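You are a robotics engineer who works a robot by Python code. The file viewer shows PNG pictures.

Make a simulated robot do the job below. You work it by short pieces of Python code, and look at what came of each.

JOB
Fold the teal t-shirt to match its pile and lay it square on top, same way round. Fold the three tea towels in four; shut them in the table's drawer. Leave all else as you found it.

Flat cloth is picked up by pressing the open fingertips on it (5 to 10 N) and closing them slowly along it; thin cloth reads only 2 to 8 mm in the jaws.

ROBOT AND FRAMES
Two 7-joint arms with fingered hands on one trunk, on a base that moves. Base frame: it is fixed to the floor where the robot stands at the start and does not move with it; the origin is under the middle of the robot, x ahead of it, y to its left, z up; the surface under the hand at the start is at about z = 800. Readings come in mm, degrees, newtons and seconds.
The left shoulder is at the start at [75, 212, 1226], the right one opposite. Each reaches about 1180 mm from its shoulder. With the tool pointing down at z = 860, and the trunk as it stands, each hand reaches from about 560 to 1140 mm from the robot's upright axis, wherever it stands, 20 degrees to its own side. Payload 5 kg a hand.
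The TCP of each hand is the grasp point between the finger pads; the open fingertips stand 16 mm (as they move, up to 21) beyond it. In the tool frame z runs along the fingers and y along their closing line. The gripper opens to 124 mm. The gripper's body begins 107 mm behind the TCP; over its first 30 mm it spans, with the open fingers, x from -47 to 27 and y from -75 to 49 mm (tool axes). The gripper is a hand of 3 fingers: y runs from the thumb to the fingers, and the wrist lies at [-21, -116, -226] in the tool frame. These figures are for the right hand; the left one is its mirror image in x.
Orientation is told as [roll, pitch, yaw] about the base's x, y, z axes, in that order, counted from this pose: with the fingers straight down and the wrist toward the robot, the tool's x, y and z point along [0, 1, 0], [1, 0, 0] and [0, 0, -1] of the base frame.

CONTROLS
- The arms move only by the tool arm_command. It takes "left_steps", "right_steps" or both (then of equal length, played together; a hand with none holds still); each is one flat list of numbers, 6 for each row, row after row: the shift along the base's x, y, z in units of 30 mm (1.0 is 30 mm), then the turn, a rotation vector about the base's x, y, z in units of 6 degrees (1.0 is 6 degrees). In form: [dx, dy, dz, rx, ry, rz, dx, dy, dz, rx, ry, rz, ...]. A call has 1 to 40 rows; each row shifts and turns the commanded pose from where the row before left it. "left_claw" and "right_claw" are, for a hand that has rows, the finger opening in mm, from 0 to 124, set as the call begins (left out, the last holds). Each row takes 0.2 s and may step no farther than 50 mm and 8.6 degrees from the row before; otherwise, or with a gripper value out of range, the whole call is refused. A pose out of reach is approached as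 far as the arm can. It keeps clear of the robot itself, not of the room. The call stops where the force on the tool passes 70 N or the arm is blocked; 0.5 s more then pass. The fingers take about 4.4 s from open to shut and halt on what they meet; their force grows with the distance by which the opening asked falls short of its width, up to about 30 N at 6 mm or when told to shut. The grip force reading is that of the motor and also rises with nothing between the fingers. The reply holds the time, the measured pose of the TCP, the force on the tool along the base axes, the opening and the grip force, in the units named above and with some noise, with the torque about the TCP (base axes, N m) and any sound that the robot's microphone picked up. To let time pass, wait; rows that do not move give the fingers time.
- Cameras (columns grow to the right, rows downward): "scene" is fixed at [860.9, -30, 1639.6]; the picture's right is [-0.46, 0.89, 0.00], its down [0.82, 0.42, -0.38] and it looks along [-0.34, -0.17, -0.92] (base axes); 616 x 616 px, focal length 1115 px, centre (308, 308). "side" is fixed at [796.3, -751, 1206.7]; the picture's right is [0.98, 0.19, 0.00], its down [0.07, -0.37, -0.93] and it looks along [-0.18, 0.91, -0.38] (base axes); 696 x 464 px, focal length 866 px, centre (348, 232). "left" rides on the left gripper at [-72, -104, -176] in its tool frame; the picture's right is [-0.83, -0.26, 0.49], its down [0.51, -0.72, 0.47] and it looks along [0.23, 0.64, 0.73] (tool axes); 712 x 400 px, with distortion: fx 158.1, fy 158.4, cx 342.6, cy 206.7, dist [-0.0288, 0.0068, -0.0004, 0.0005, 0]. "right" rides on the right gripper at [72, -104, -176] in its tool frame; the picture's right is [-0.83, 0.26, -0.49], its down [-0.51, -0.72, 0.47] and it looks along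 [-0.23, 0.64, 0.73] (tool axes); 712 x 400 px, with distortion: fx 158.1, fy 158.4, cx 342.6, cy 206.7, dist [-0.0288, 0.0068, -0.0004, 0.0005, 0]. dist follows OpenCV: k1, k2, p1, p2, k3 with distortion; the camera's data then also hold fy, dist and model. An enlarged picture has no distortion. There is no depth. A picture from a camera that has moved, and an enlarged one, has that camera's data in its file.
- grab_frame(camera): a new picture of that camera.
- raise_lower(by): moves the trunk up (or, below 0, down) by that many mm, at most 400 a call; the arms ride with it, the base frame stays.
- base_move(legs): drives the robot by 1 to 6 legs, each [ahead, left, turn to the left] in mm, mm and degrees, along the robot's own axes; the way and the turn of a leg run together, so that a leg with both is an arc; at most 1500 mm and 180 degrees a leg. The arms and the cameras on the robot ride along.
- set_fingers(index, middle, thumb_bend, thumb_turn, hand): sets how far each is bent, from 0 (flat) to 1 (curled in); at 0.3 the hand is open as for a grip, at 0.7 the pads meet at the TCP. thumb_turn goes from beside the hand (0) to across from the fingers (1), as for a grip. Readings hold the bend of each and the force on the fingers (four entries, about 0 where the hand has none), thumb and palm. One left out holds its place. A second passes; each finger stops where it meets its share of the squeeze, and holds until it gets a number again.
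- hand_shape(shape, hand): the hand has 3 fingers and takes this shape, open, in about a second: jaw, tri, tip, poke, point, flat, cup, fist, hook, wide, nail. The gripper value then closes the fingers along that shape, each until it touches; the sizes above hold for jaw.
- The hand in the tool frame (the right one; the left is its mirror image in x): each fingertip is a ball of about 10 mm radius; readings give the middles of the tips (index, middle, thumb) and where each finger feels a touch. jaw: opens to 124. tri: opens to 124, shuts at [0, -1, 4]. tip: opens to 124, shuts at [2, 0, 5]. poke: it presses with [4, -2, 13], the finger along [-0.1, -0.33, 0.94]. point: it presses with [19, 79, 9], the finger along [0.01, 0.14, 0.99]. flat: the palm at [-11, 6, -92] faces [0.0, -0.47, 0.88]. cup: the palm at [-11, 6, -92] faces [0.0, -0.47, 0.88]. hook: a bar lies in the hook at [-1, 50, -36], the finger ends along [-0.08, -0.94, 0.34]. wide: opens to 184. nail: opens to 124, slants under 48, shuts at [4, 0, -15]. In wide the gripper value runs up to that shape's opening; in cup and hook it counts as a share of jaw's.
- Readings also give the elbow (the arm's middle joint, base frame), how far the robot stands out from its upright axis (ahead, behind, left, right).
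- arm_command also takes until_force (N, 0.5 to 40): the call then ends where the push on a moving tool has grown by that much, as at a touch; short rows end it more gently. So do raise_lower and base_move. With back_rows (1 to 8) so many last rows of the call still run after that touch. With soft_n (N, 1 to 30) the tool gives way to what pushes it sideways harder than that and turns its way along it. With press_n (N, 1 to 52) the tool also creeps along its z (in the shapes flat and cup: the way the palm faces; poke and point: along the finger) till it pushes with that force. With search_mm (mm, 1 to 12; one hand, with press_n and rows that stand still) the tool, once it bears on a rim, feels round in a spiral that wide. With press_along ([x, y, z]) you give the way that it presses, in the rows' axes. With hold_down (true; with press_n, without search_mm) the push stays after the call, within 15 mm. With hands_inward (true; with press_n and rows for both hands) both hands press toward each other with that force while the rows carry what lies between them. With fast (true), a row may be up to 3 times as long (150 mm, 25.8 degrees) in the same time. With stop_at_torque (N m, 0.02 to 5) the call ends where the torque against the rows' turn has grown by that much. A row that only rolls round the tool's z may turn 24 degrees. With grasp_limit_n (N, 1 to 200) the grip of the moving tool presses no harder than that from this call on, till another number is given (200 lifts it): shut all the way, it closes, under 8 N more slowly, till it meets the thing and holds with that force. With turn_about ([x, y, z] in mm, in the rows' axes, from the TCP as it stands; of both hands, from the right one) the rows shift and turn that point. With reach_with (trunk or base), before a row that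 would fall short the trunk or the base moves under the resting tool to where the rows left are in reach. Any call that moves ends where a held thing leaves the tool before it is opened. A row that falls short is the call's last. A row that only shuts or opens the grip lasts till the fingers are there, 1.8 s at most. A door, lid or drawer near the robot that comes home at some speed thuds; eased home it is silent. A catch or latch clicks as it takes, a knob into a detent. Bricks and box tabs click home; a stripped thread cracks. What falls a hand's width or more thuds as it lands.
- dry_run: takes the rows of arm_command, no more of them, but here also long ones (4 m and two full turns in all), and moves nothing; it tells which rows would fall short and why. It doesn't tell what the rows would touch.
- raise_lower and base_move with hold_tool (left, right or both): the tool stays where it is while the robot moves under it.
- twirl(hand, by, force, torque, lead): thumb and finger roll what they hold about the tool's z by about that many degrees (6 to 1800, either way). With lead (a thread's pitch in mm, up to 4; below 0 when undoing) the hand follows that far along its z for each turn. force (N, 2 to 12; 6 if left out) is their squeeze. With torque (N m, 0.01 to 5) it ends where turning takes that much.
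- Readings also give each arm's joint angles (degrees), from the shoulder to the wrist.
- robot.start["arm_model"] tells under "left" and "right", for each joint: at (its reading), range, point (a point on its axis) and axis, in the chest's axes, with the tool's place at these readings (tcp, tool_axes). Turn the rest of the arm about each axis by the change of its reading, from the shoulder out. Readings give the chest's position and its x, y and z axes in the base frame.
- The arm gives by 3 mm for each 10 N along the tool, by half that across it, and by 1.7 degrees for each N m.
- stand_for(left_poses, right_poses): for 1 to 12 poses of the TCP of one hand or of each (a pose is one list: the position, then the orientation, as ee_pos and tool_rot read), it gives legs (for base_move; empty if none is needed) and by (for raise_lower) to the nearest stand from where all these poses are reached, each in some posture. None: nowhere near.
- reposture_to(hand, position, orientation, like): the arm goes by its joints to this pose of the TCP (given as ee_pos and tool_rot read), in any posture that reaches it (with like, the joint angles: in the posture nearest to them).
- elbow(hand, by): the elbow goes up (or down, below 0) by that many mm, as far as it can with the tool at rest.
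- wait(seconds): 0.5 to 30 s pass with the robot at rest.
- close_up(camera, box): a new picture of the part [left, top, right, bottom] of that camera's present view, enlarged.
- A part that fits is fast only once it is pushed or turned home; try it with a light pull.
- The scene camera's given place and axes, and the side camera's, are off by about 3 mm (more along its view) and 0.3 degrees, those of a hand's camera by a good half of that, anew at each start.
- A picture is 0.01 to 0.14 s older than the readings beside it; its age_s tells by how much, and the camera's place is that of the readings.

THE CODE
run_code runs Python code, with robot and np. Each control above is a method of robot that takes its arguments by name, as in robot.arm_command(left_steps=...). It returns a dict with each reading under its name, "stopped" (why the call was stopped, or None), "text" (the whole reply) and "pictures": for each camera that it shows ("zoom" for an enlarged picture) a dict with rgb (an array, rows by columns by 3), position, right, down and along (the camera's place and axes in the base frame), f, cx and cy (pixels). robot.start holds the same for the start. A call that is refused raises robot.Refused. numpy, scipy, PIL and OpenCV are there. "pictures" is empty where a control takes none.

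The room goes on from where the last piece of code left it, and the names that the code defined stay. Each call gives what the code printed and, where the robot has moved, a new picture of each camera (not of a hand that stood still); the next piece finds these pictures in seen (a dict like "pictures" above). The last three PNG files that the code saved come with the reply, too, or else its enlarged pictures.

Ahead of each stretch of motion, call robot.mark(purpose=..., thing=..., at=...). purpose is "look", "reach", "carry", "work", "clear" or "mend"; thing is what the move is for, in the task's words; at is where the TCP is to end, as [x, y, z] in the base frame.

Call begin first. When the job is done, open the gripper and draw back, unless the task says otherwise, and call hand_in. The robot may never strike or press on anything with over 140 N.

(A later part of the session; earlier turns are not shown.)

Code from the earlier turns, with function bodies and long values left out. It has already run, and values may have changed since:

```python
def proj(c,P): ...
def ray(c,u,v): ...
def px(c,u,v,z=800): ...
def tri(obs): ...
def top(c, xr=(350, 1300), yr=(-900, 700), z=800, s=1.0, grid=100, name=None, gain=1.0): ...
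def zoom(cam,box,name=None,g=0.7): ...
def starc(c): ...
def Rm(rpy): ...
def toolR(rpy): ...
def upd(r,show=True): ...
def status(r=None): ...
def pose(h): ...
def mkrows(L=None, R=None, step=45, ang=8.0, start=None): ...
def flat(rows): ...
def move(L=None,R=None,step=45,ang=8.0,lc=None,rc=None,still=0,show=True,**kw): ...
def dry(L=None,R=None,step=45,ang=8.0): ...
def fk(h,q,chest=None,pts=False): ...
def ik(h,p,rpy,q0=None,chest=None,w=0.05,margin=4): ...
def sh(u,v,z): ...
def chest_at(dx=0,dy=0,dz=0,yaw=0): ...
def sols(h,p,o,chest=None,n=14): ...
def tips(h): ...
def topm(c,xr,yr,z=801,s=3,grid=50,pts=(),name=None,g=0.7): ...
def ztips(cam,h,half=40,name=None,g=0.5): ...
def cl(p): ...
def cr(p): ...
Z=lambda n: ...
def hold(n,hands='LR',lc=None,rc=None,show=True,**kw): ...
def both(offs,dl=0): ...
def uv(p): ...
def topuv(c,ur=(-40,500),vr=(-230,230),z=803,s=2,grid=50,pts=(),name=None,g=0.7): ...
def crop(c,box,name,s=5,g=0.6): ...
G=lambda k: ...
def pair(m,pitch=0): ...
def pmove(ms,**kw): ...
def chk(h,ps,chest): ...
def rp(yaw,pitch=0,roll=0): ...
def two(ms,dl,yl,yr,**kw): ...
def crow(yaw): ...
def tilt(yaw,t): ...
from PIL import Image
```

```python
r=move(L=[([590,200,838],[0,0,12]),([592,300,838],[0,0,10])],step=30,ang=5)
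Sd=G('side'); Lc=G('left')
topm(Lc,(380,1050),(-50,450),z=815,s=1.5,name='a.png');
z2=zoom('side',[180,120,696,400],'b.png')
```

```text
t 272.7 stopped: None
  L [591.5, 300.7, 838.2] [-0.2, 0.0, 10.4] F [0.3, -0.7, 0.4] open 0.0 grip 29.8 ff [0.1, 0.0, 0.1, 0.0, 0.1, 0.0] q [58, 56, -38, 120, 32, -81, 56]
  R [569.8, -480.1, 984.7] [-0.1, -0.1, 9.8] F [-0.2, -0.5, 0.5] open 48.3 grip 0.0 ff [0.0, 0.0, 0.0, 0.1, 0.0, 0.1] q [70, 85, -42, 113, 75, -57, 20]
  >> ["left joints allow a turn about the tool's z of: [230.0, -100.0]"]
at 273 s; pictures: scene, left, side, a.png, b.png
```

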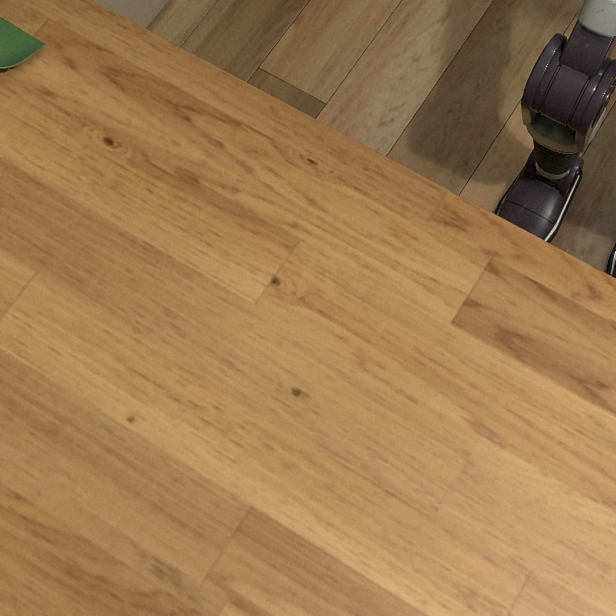

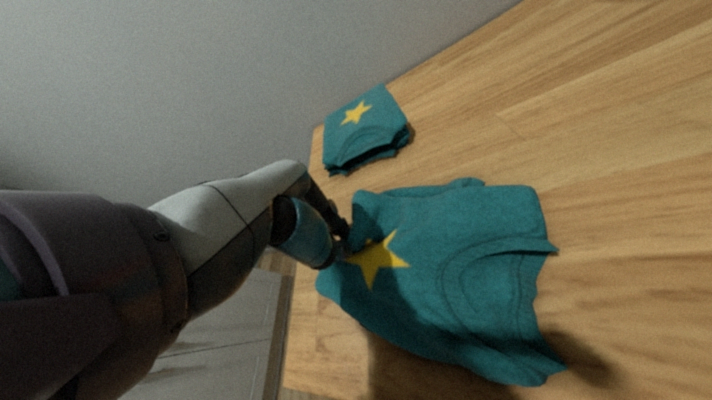

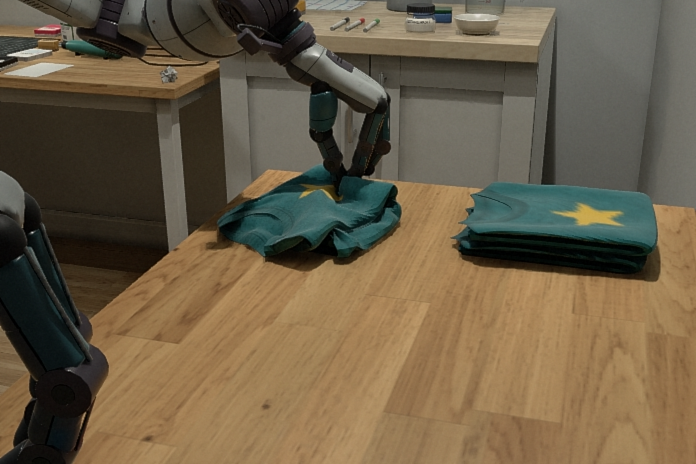

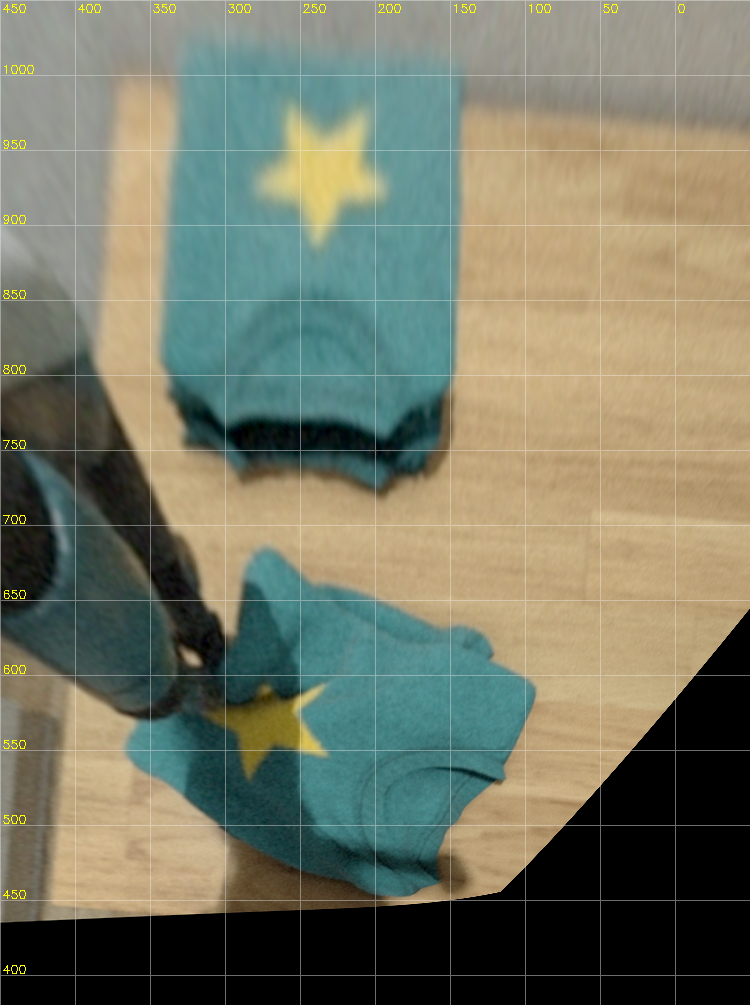

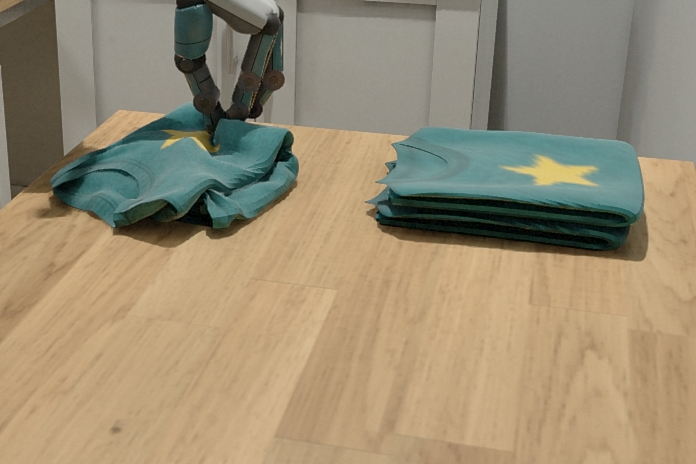

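```python
r=move(L=[([620,290,840],[0,0,-2]),([650,260,848],[0,0,-18]),([680,230,866],[0,0,-33])],step=20,ang=4)
Sd=G('side'); Lc=G('left')
topm(Lc,(380,1050),(-50,450),z=825,s=1.5,name='a.png');
z2=zoom('side',[180,120,696,400],'b.png')
```

```text
t 275.8 stopped: None
  L [680.7, 229.4, 866.2] [0.1, 0.0, -33.1] F [-0.2, -0.3, 0.0] open 0.0 grip 30.1 ff [0.1, 0.1, 0.0, 0.1, 0.0, 0.0] q [72, 49, -43, 102, 60, -67, 6]
  R [570.4, -480.3, 984.2] [-0.1, -0.1, 9.9] F [-0.1, -0.1, 0.3] open 48.3 grip 0.1 ff [0.1, 0.1, 0.0, 0.1, 0.0, 0.0] q [70, 85, -41, 113, 75, -57, 20]
  >> ["left joints allow a turn about the tool's z of: [180.0, -150.0]"]
at 276 s; pictures: scene, left, side, a.png, b.png
```

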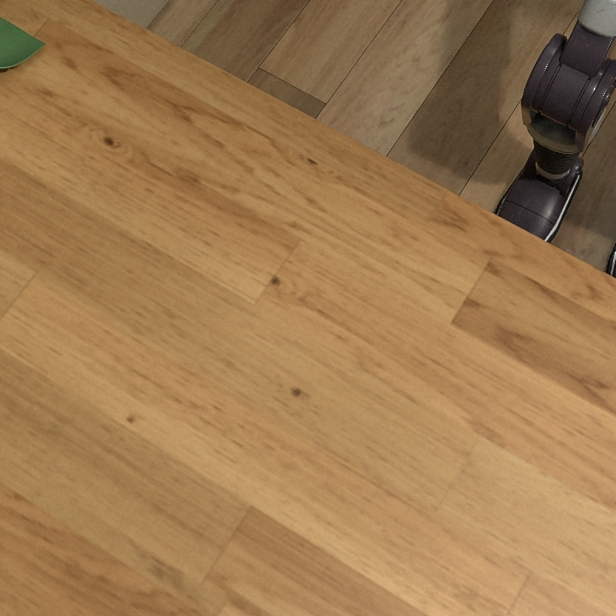

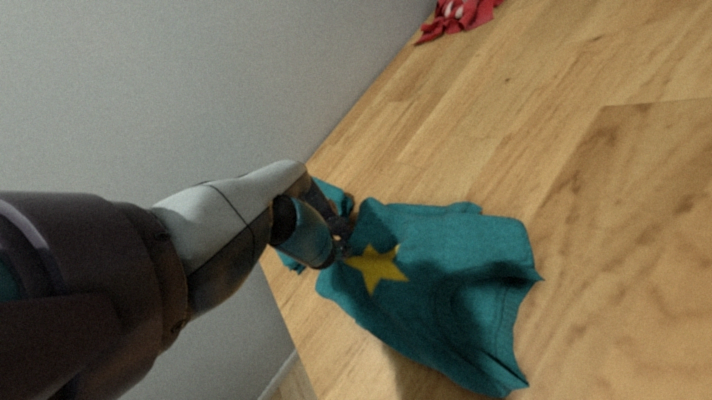

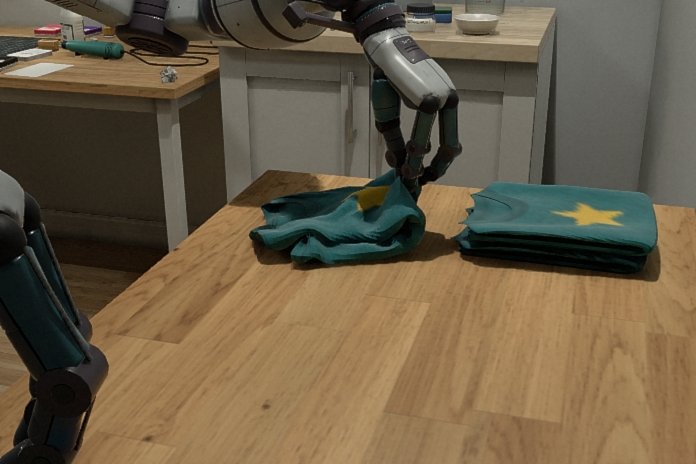

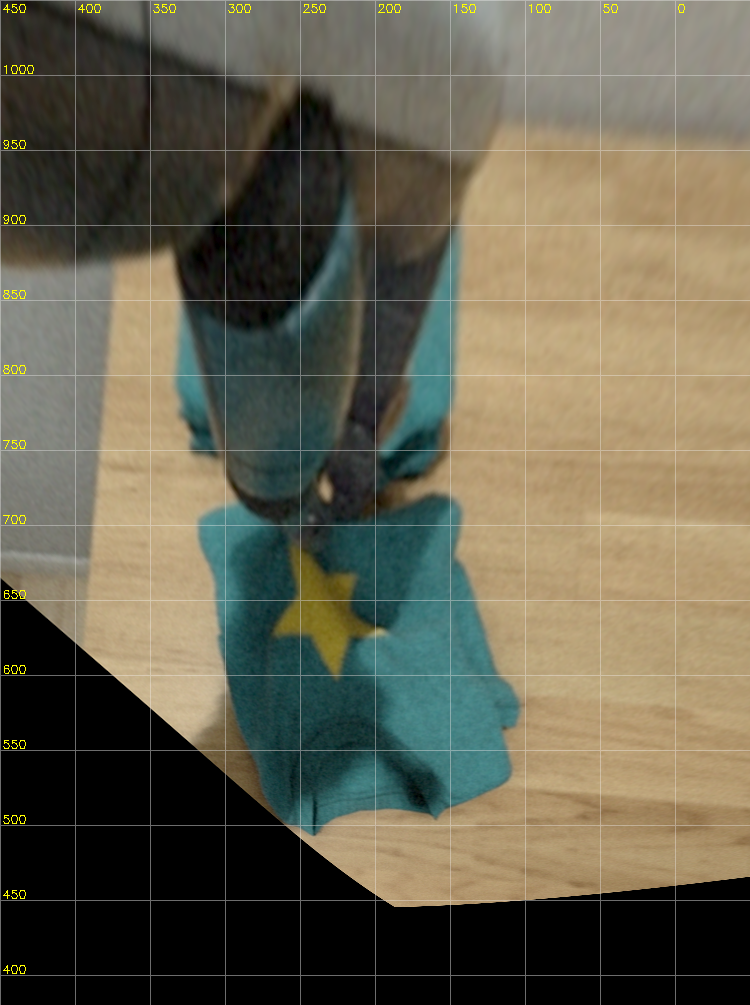

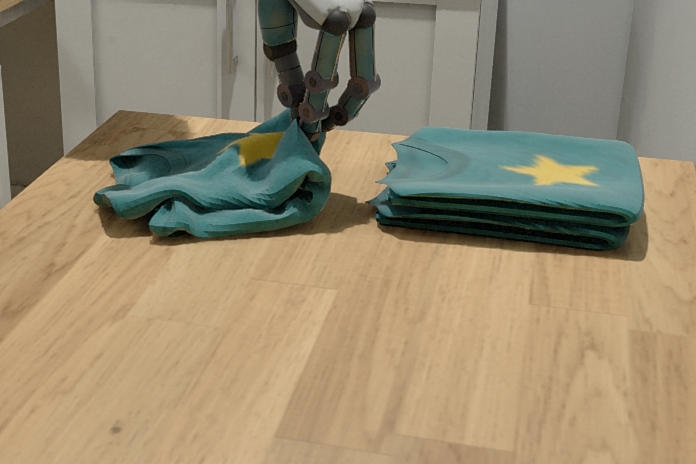

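```python
r=move(L=[([696,234,900],[0,0,-37]),([730,238,918],[0,0,-40]),([790,238,918],[0,0,-41])],step=18,ang=4)
Sd=G('side'); Lc=G('left')
topm(Lc,(480,1050),(50,450),z=839,s=1.5,name='a.png');
z2=zoom('side',[280,100,696,340],'b.png')
```

```text
t 278.8 stopped: None
  L [789.6, 238.1, 917.3] [0.2, 0.0, -40.9] F [-0.2, -0.4, 0.1] open 0.0 grip 30.4 ff [0.0, 0.0, 0.0, 0.0, 0.1, 0.1] q [85, 40, -44, 81, 69, -70, -14]
  R [569.9, -480.1, 984.7] [-0.1, -0.1, 9.9] F [-0.4, -0.1, 0.3] open 48.3 grip 0.1 ff [0.0, 0.1, 0.0, 0.1, 0.0, 0.0] q [70, 85, -41, 113, 75, -57, 20]
  >> ["left joints allow a turn about the tool's z of: [100.0, -200.0]"]
at 279 s; pictures: scene, left, side, a.png, b.png
```

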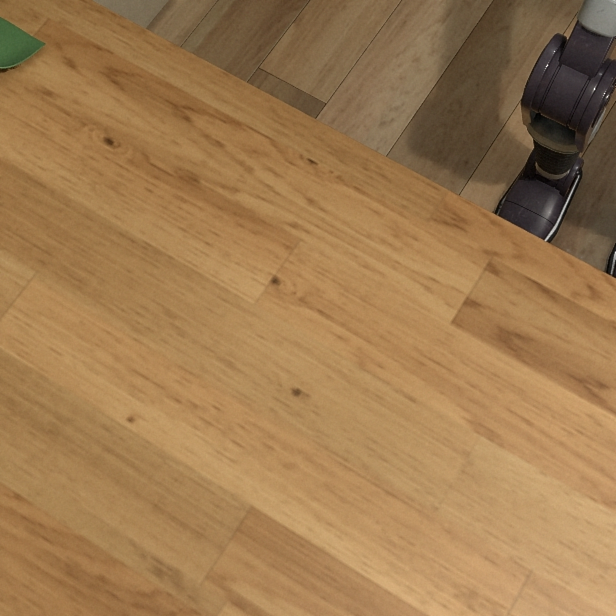

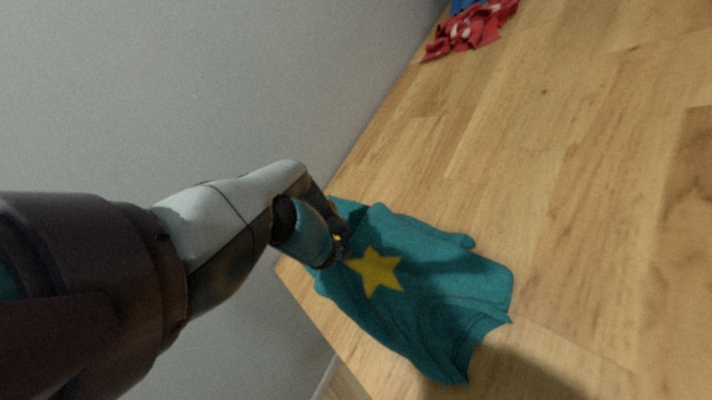

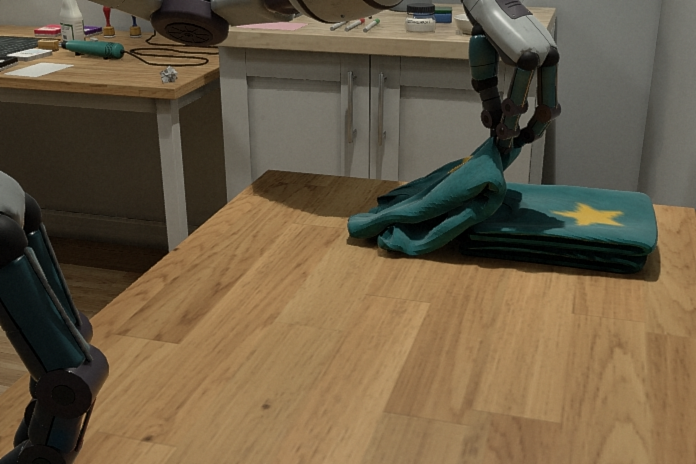

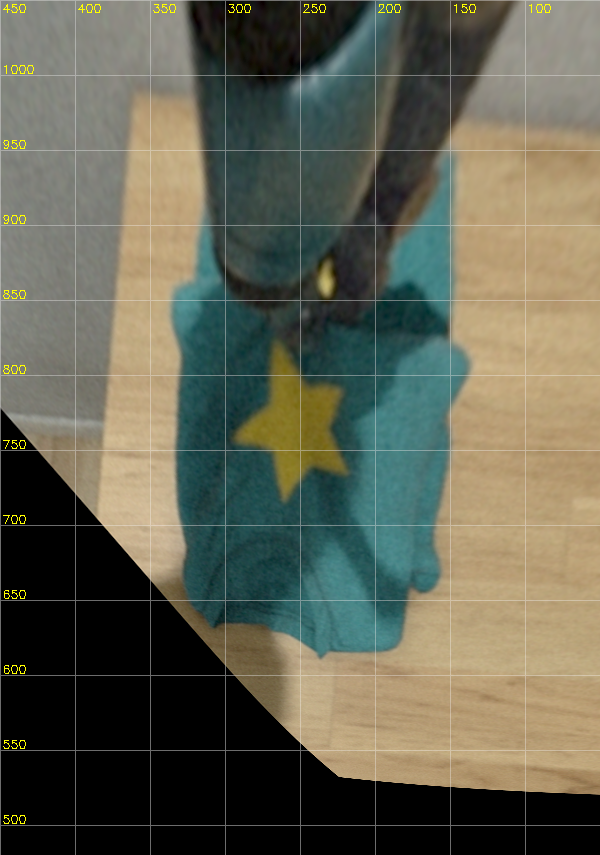

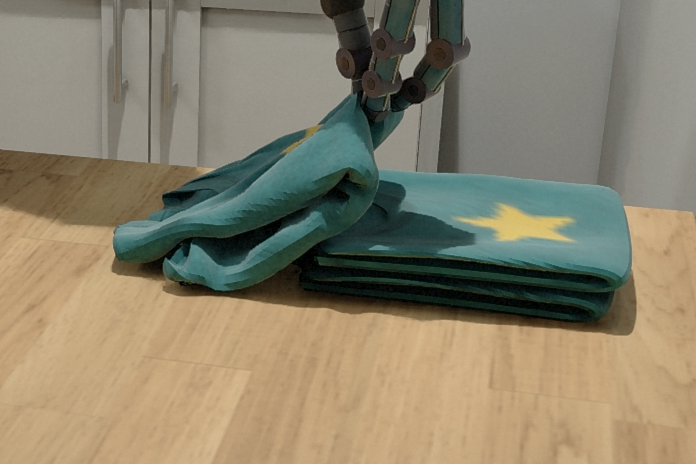

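```python
r=move(L=[([850,235,915],[0,0,-38]),([900,233,905],rp(-36,-3))],step=15,ang=4)
Sd=G('side'); Lc=G('left')
topm(Lc,(600,1050),(80,420),z=855,s=2,name='a.png');
z2=zoom('side',[380,100,696,310],'b.png')
```

```text
t 281.5 stopped: None
  L [900.2, 233.1, 905.7] [1.7, -2.4, -36.5] F [-0.2, -0.5, 0.4] open 0.0 grip 30.4 ff [0.0, 0.0, 0.0, 0.1, 0.0, 0.0] q [92, 29, -46, 59, 66, -64, -22]
  R [570.0, -480.1, 984.6] [-0.1, -0.1, 9.9] F [0.0, -0.4, 0.4] open 48.3 grip 0.0 ff [0.0, 0.0, 0.1, 0.0, 0.1, 0.0] q [70, 85, -42, 113, 75, -57, 20]
  >> ["left joints allow a turn about the tool's z of: [40.0, -140.0]"]
at 282 s; pictures: scene, left, side, a.png, b.png
```

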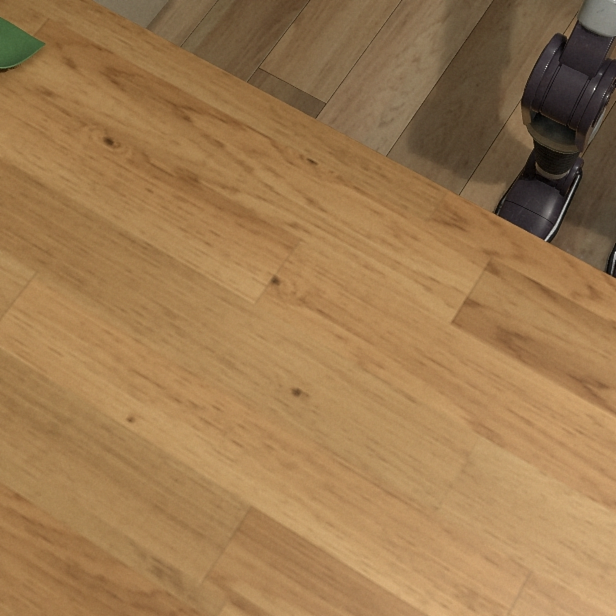

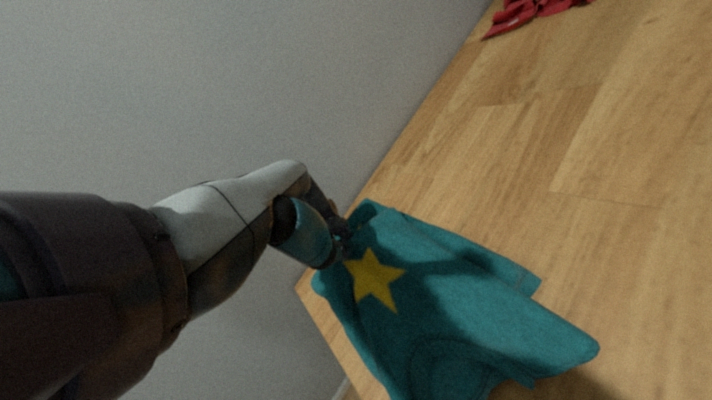

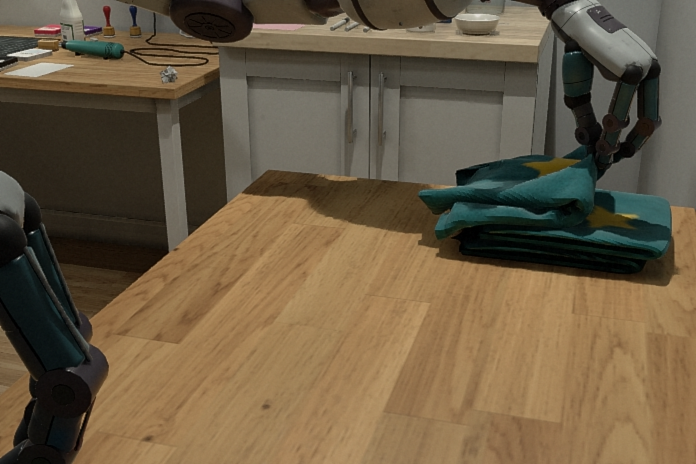

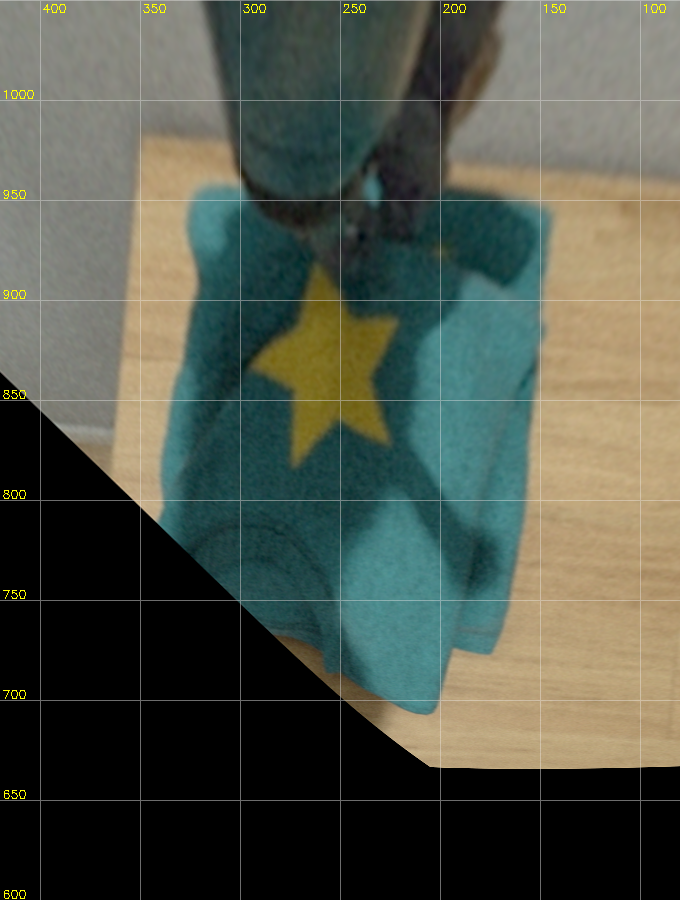

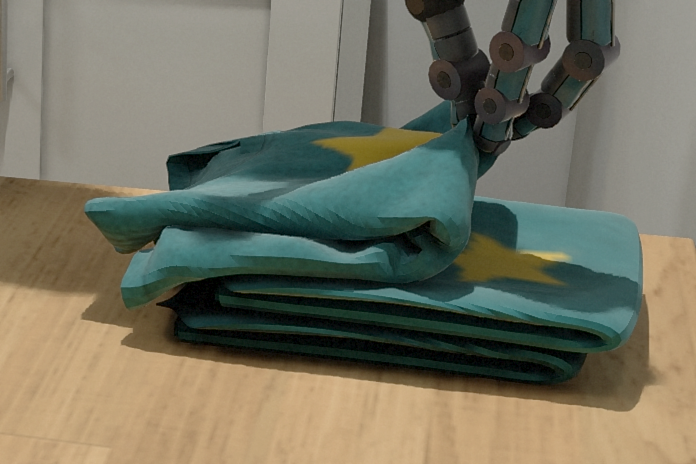

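```python
W=[([902,236,935],rp(-29,-3)),([912,238,958],rp(-22,-4))]
dry(L=W+[([950,231,885],rp(-24,-7))])
r=move(L=W,step=12,ang=3)
Sd=G('side'); Lc=G('left')
topm(Lc,(600,1050),(80,420),z=860,s=2,name='a.png');
z2=zoom('side',[380,100,696,310],'b.png')
```

```text
4 every row is in reach
left fingertips at the last pose, as now bent (base frame): [[950.0, 221.0, 879.0], [960.0, 246.0, 882.0], [939.0, 238.0, 879.0]]
t 284.2 stopped: None
  L [912.1, 238.7, 958.0] [1.5, -3.9, -22.0] F [0.0, -0.1, 0.2] open 0.0 grip 29.7 ff [0.1, 0.1, 0.0, 0.0, 0.0, 0.1] q [94, 30, -46, 64, 56, -65, -2]
  R [569.9, -480.1, 984.6] [-0.1, -0.1, 9.8] F [0.0, -0.4, 0.3] open 48.3 grip 0.0 ff [0.0, 0.0, 0.0, 0.1, 0.0, 0.1] q [70, 85, -42, 113, 75, -57, 20]
  >> ["left joints allow a turn about the tool's z of: [50.0, -120.0]"]
at 285 s; pictures: scene, left, side, a.png, b.png
```

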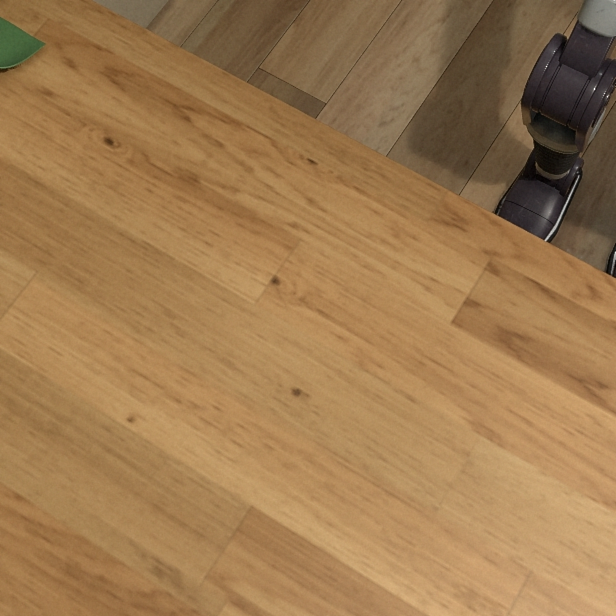

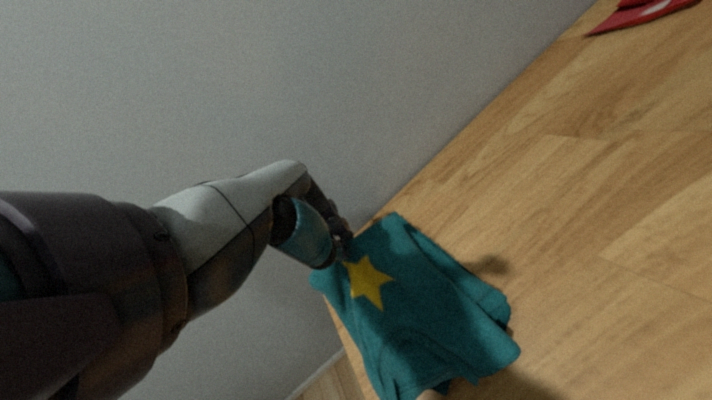

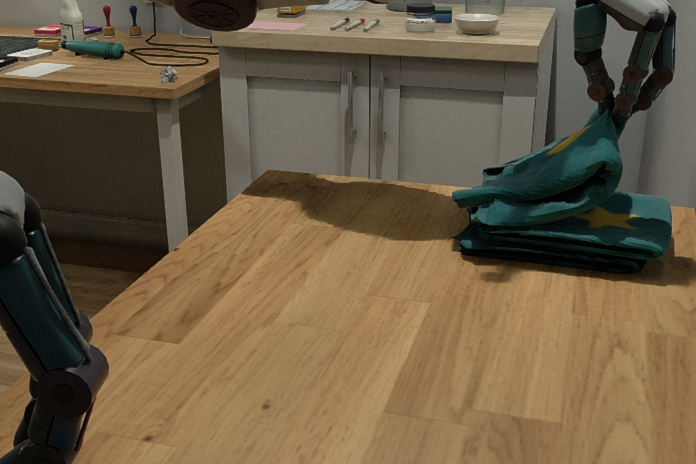

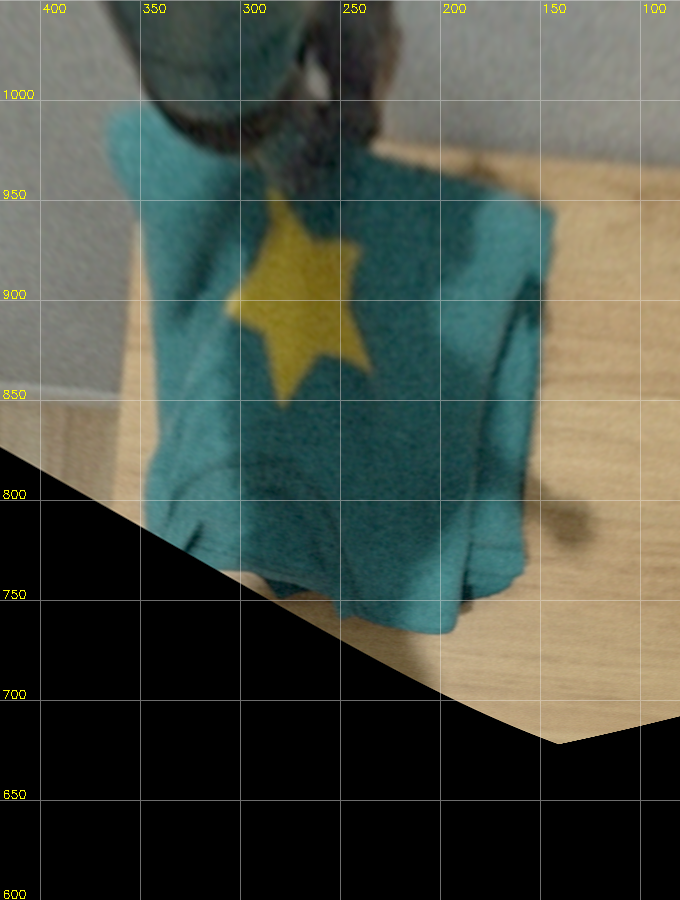

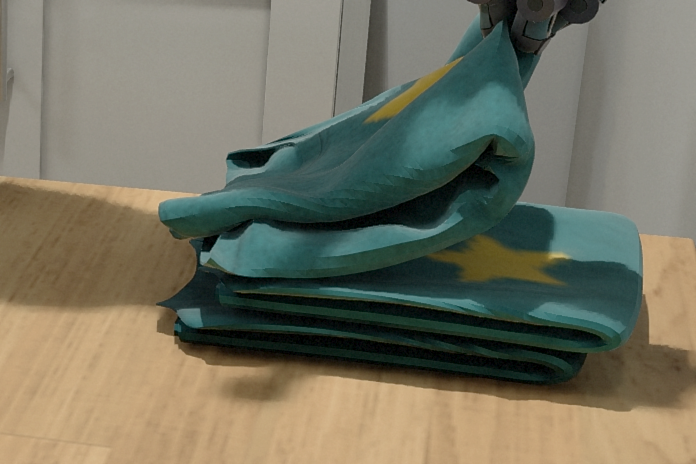

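```python
r=move(L=[([918,222,966],rp(-15,-4)),([924,210,966],rp(-11,-4))],step=10,ang=3)
Sd=G('side'); Lc=G('left')
topm(Lc,(600,1050),(80,420),z=862,s=2,name='a.png');
z2=zoom('side',[380,100,696,310],'b.png')
```

```text
t 286.0 stopped: None
  L [924.0, 209.5, 965.6] [0.6, -3.8, -10.8] F [0.3, -0.1, -0.1] open 0.0 grip 30.1 ff [0.0, 0.1, 0.1, 0.1, 0.0, 0.0] q [95, 27, -48, 64, 47, -67, 14]
  R [570.0, -480.1, 984.6] [-0.1, -0.1, 9.9] F [-0.1, -0.4, 0.5] open 48.3 grip 0.0 ff [0.0, 0.1, 0.0, 0.1, 0.1, 0.1] q [70, 85, -42, 113, 75, -57, 20]
  >> ["left joints allow a turn about the tool's z of: [60.0, -100.0]"]
at 287 s; pictures: scene, left, side, a.png, b.png
```

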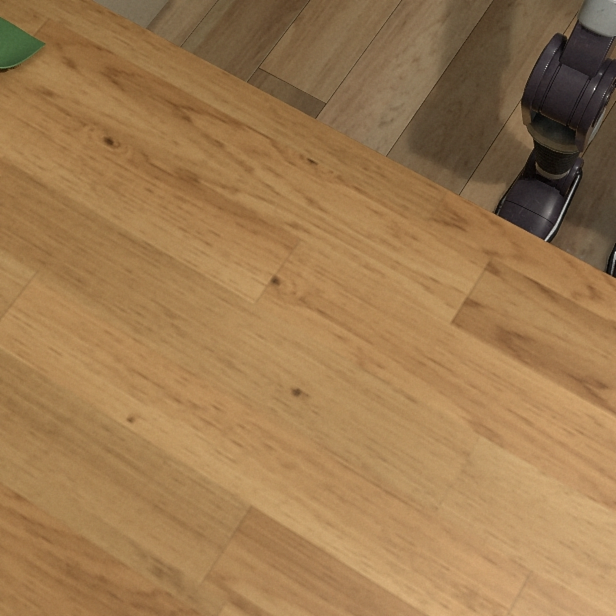

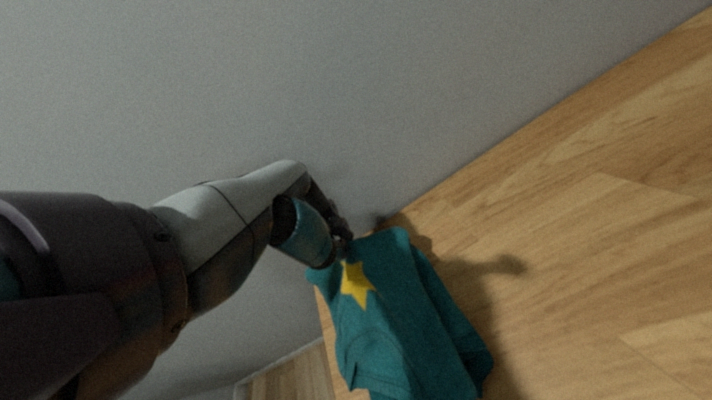

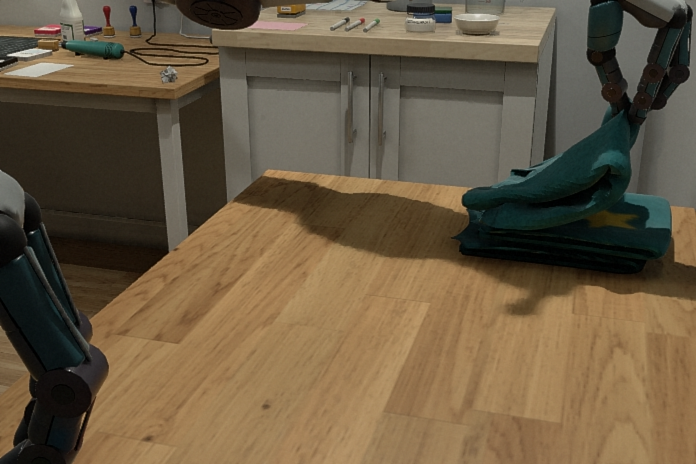

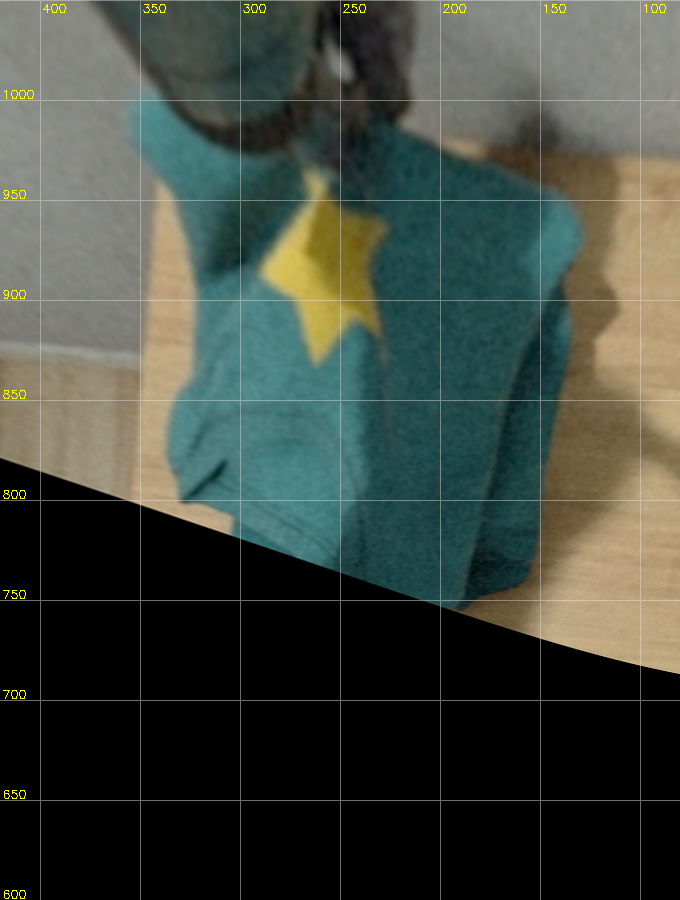

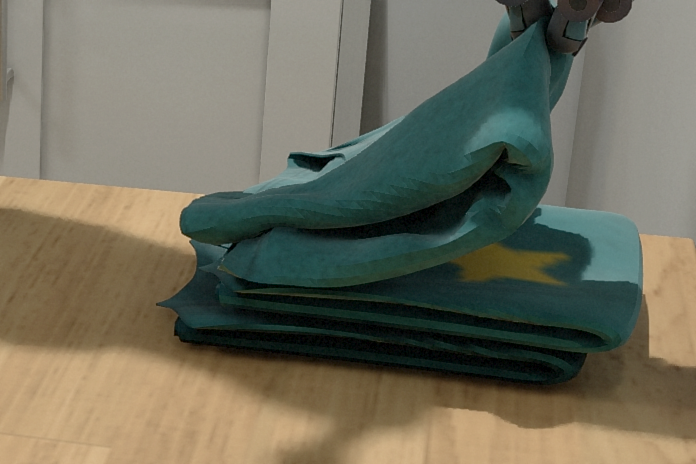

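```python
r=move(L=[([925,238,955],rp(-18,-4)),([940,244,925],rp(-22,-6)),([952,240,896],rp(-26,-8))],step=12,ang=3)
Sd=G('side'); Lc=G('left')
topm(Lc,(650,1050),(80,420),z=865,s=2,name='a.png');
z2=zoom('side',[420,110,696,294],'b.png')
```

```text
t 288.8 stopped: None
  L [951.9, 240.0, 895.9] [3.7, -7.1, -26.1] F [0.4, -0.6, 0.7] open 0.0 grip 30.3 ff [0.0, 0.1, 0.0, 0.1, 0.0, 0.0] q [93, 26, -46, 53, 58, -55, -14]
  R [570.3, -480.2, 984.4] [-0.1, -0.1, 9.8] F [0.2, -0.1, 0.5] open 48.3 grip 0.0 ff [0.0, 0.0, 0.1, 0.1, 0.0, 0.0] q [70, 85, -42, 113, 75, -57, 20]
  >> ["left joints allow a turn about the tool's z of: [30.0, -110.0]"]
at 290 s; pictures: scene, left, side, a.png, b.png
```

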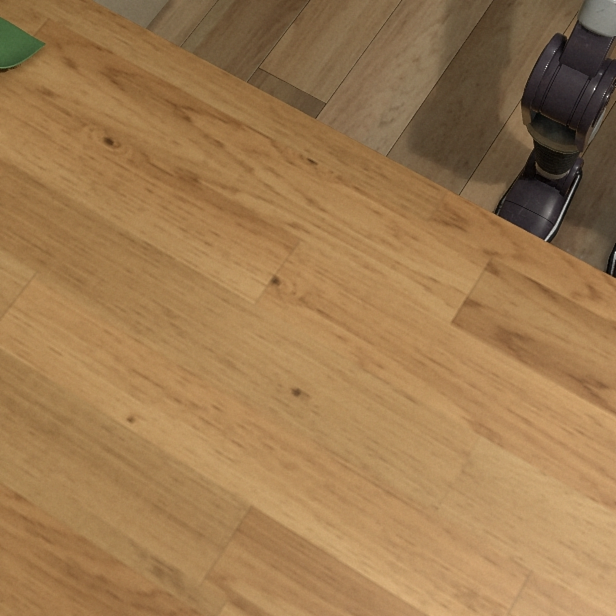

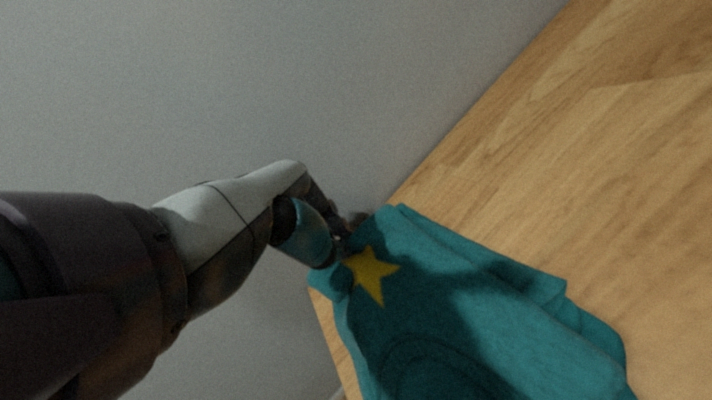

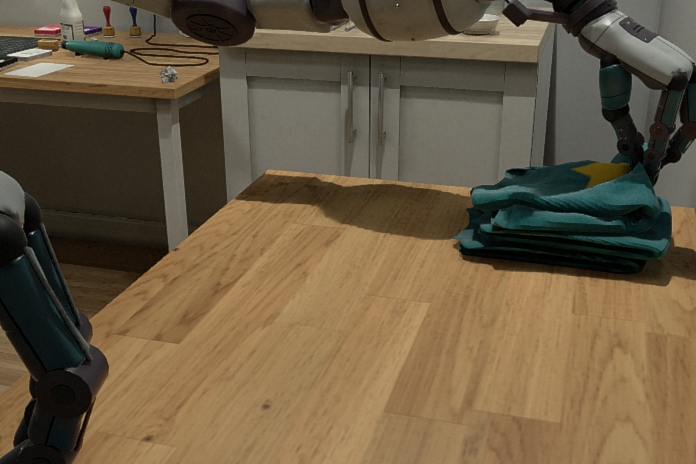

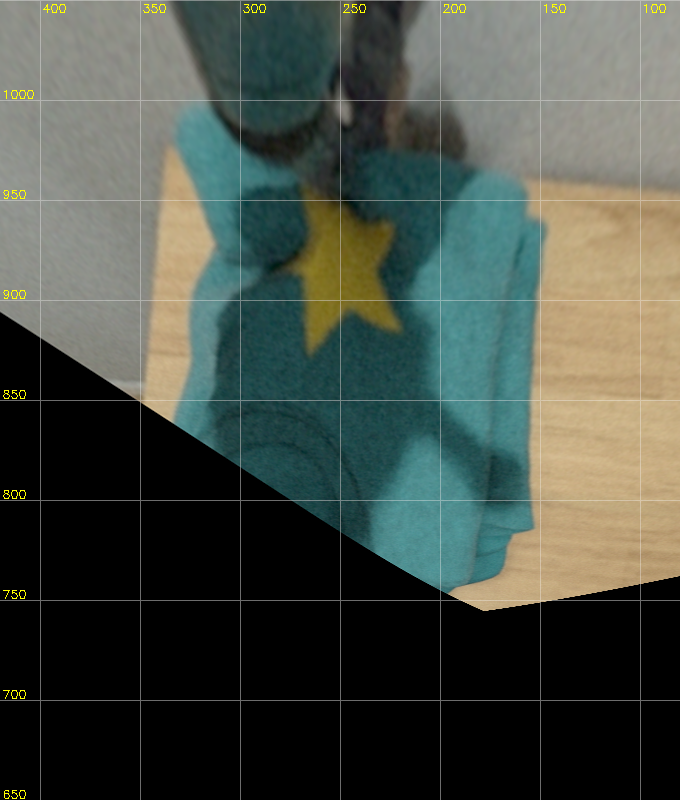

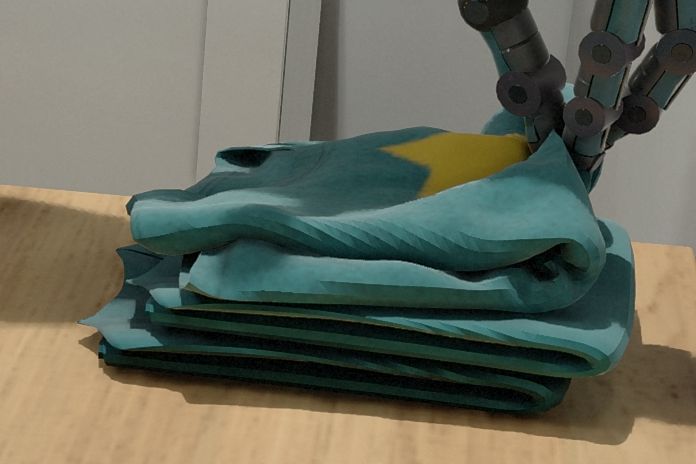

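```python
r=move(L=[([952,233,874],rp(-29,-8))],step=8,ang=3,show=False)
robot.mark(purpose="clear",thing="folded teal t-shirt",at=[840,270,990])
hold(5,'L',lc=28)
r=move(L=[([948,234,925],rp(-29,-6)),([860,290,1000],rp(-45,0))],step=25,ang=6)
Sd=G('side'); Lc=G('left')
topm(Lc,(650,1050),(80,420),z=868,s=2,name='a.png');
z2=zoom('side',[420,110,696,294],'b.png')
```

```text
>> ["left joints allow a turn about the tool's z of: [30.0, -110.0]"]
t 292.9 stopped: None
  L [951.7, 233.1, 874.6] [3.7, -7.1, -29.2] F [0.4, -0.3, 0.9] open 27.0 grip 0.1 ff [0.0, 0.1, 0.0, 0.0, 0.0, 0.0] q [92, 25, -47, 50, 61, -54, -18]
  R [570.1, -480.0, 984.9] [-0.1, -0.1, 9.8] F [0.1, -0.1, 0.5] open 48.3 grip 0.0 ff [0.1, 0.0, 0.0, 0.0, 0.0, 0.0] q [70, 85, -41, 113, 75, -57, 20]
t 295.2 stopped: None
  L [859.6, 290.0, 1000.1] [0.3, 0.0, -45.0] F [0.4, -0.5, 0.1] open 27.0 grip 0.2 ff [0.0, 0.0, 0.0, 0.0, 0.1, 0.0] q [97, 34, -44, 62, 75, -76, -30]
  R [569.4, -480.0, 984.8] [-0.1, -0.1, 9.8] F [-0.2, -0.2, 0.5] open 48.3 grip 0.0 ff [0.0, 0.0, 0.0, 0.0, 0.0, 0.0] q [70, 85, -42, 113, 75, -57, 20]
  >> ["left joints allow a turn about the tool's z of: [40.0, -160.0]"]
at 295 s; pictures: scene, left, side, a.png, b.png
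```

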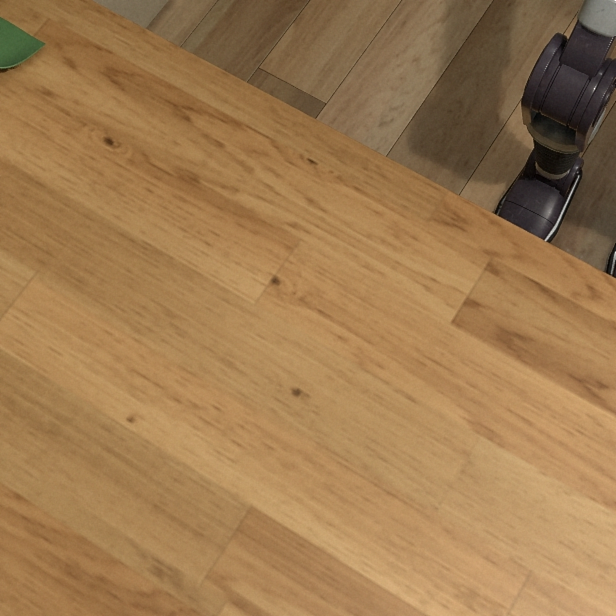

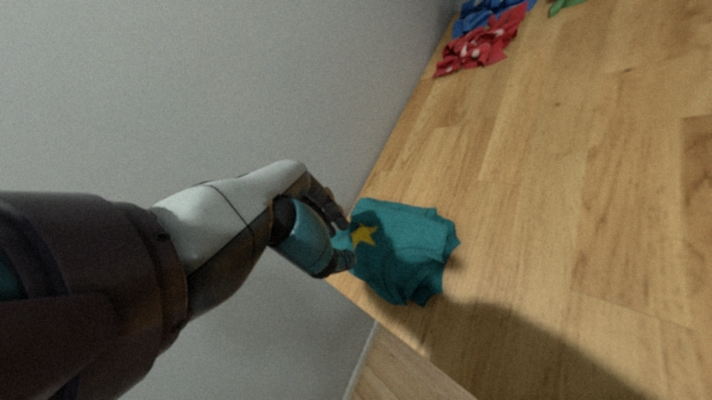

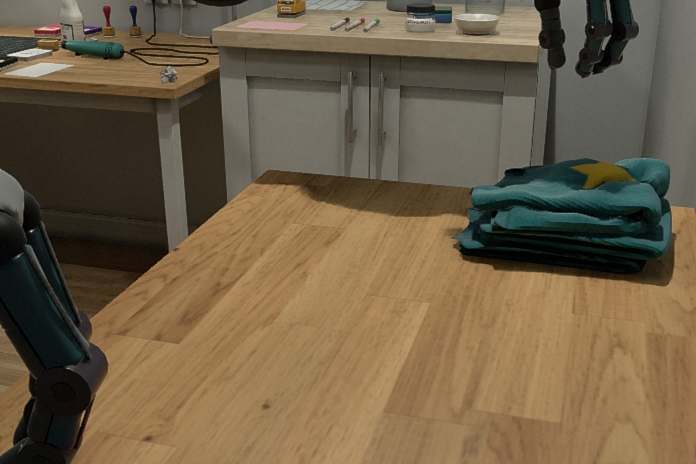

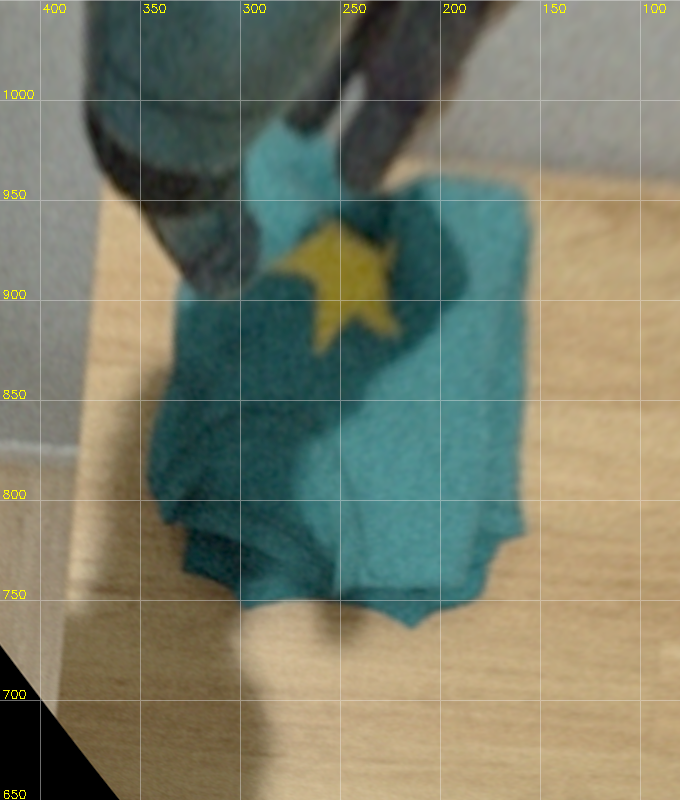

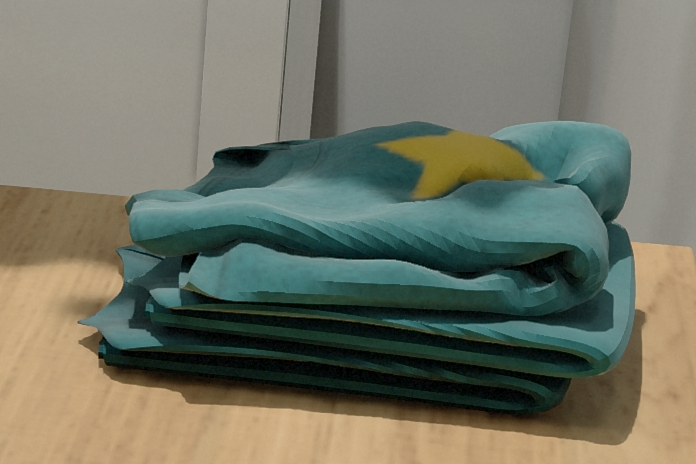

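```python
zl=zoom('left',[315,180,485,315],'a.png',g=0.55)
zr=G('right')
Image.fromarray(zr['rgb']).save('b.png')
print(zl['rgb'].shape, zl['position'])
for p in [(850,240,860)]: print(proj(zr,p))
topm(zl,(700,1020),(120,380),z=868,s=3,name='c.png',g=0.55);
```

```text
(398, 712, 3) [ 734.3  312.8 1175.9]
[150.35870367   7.81180679]
at 295 s; pictures: a.png, b.png, c.png
```

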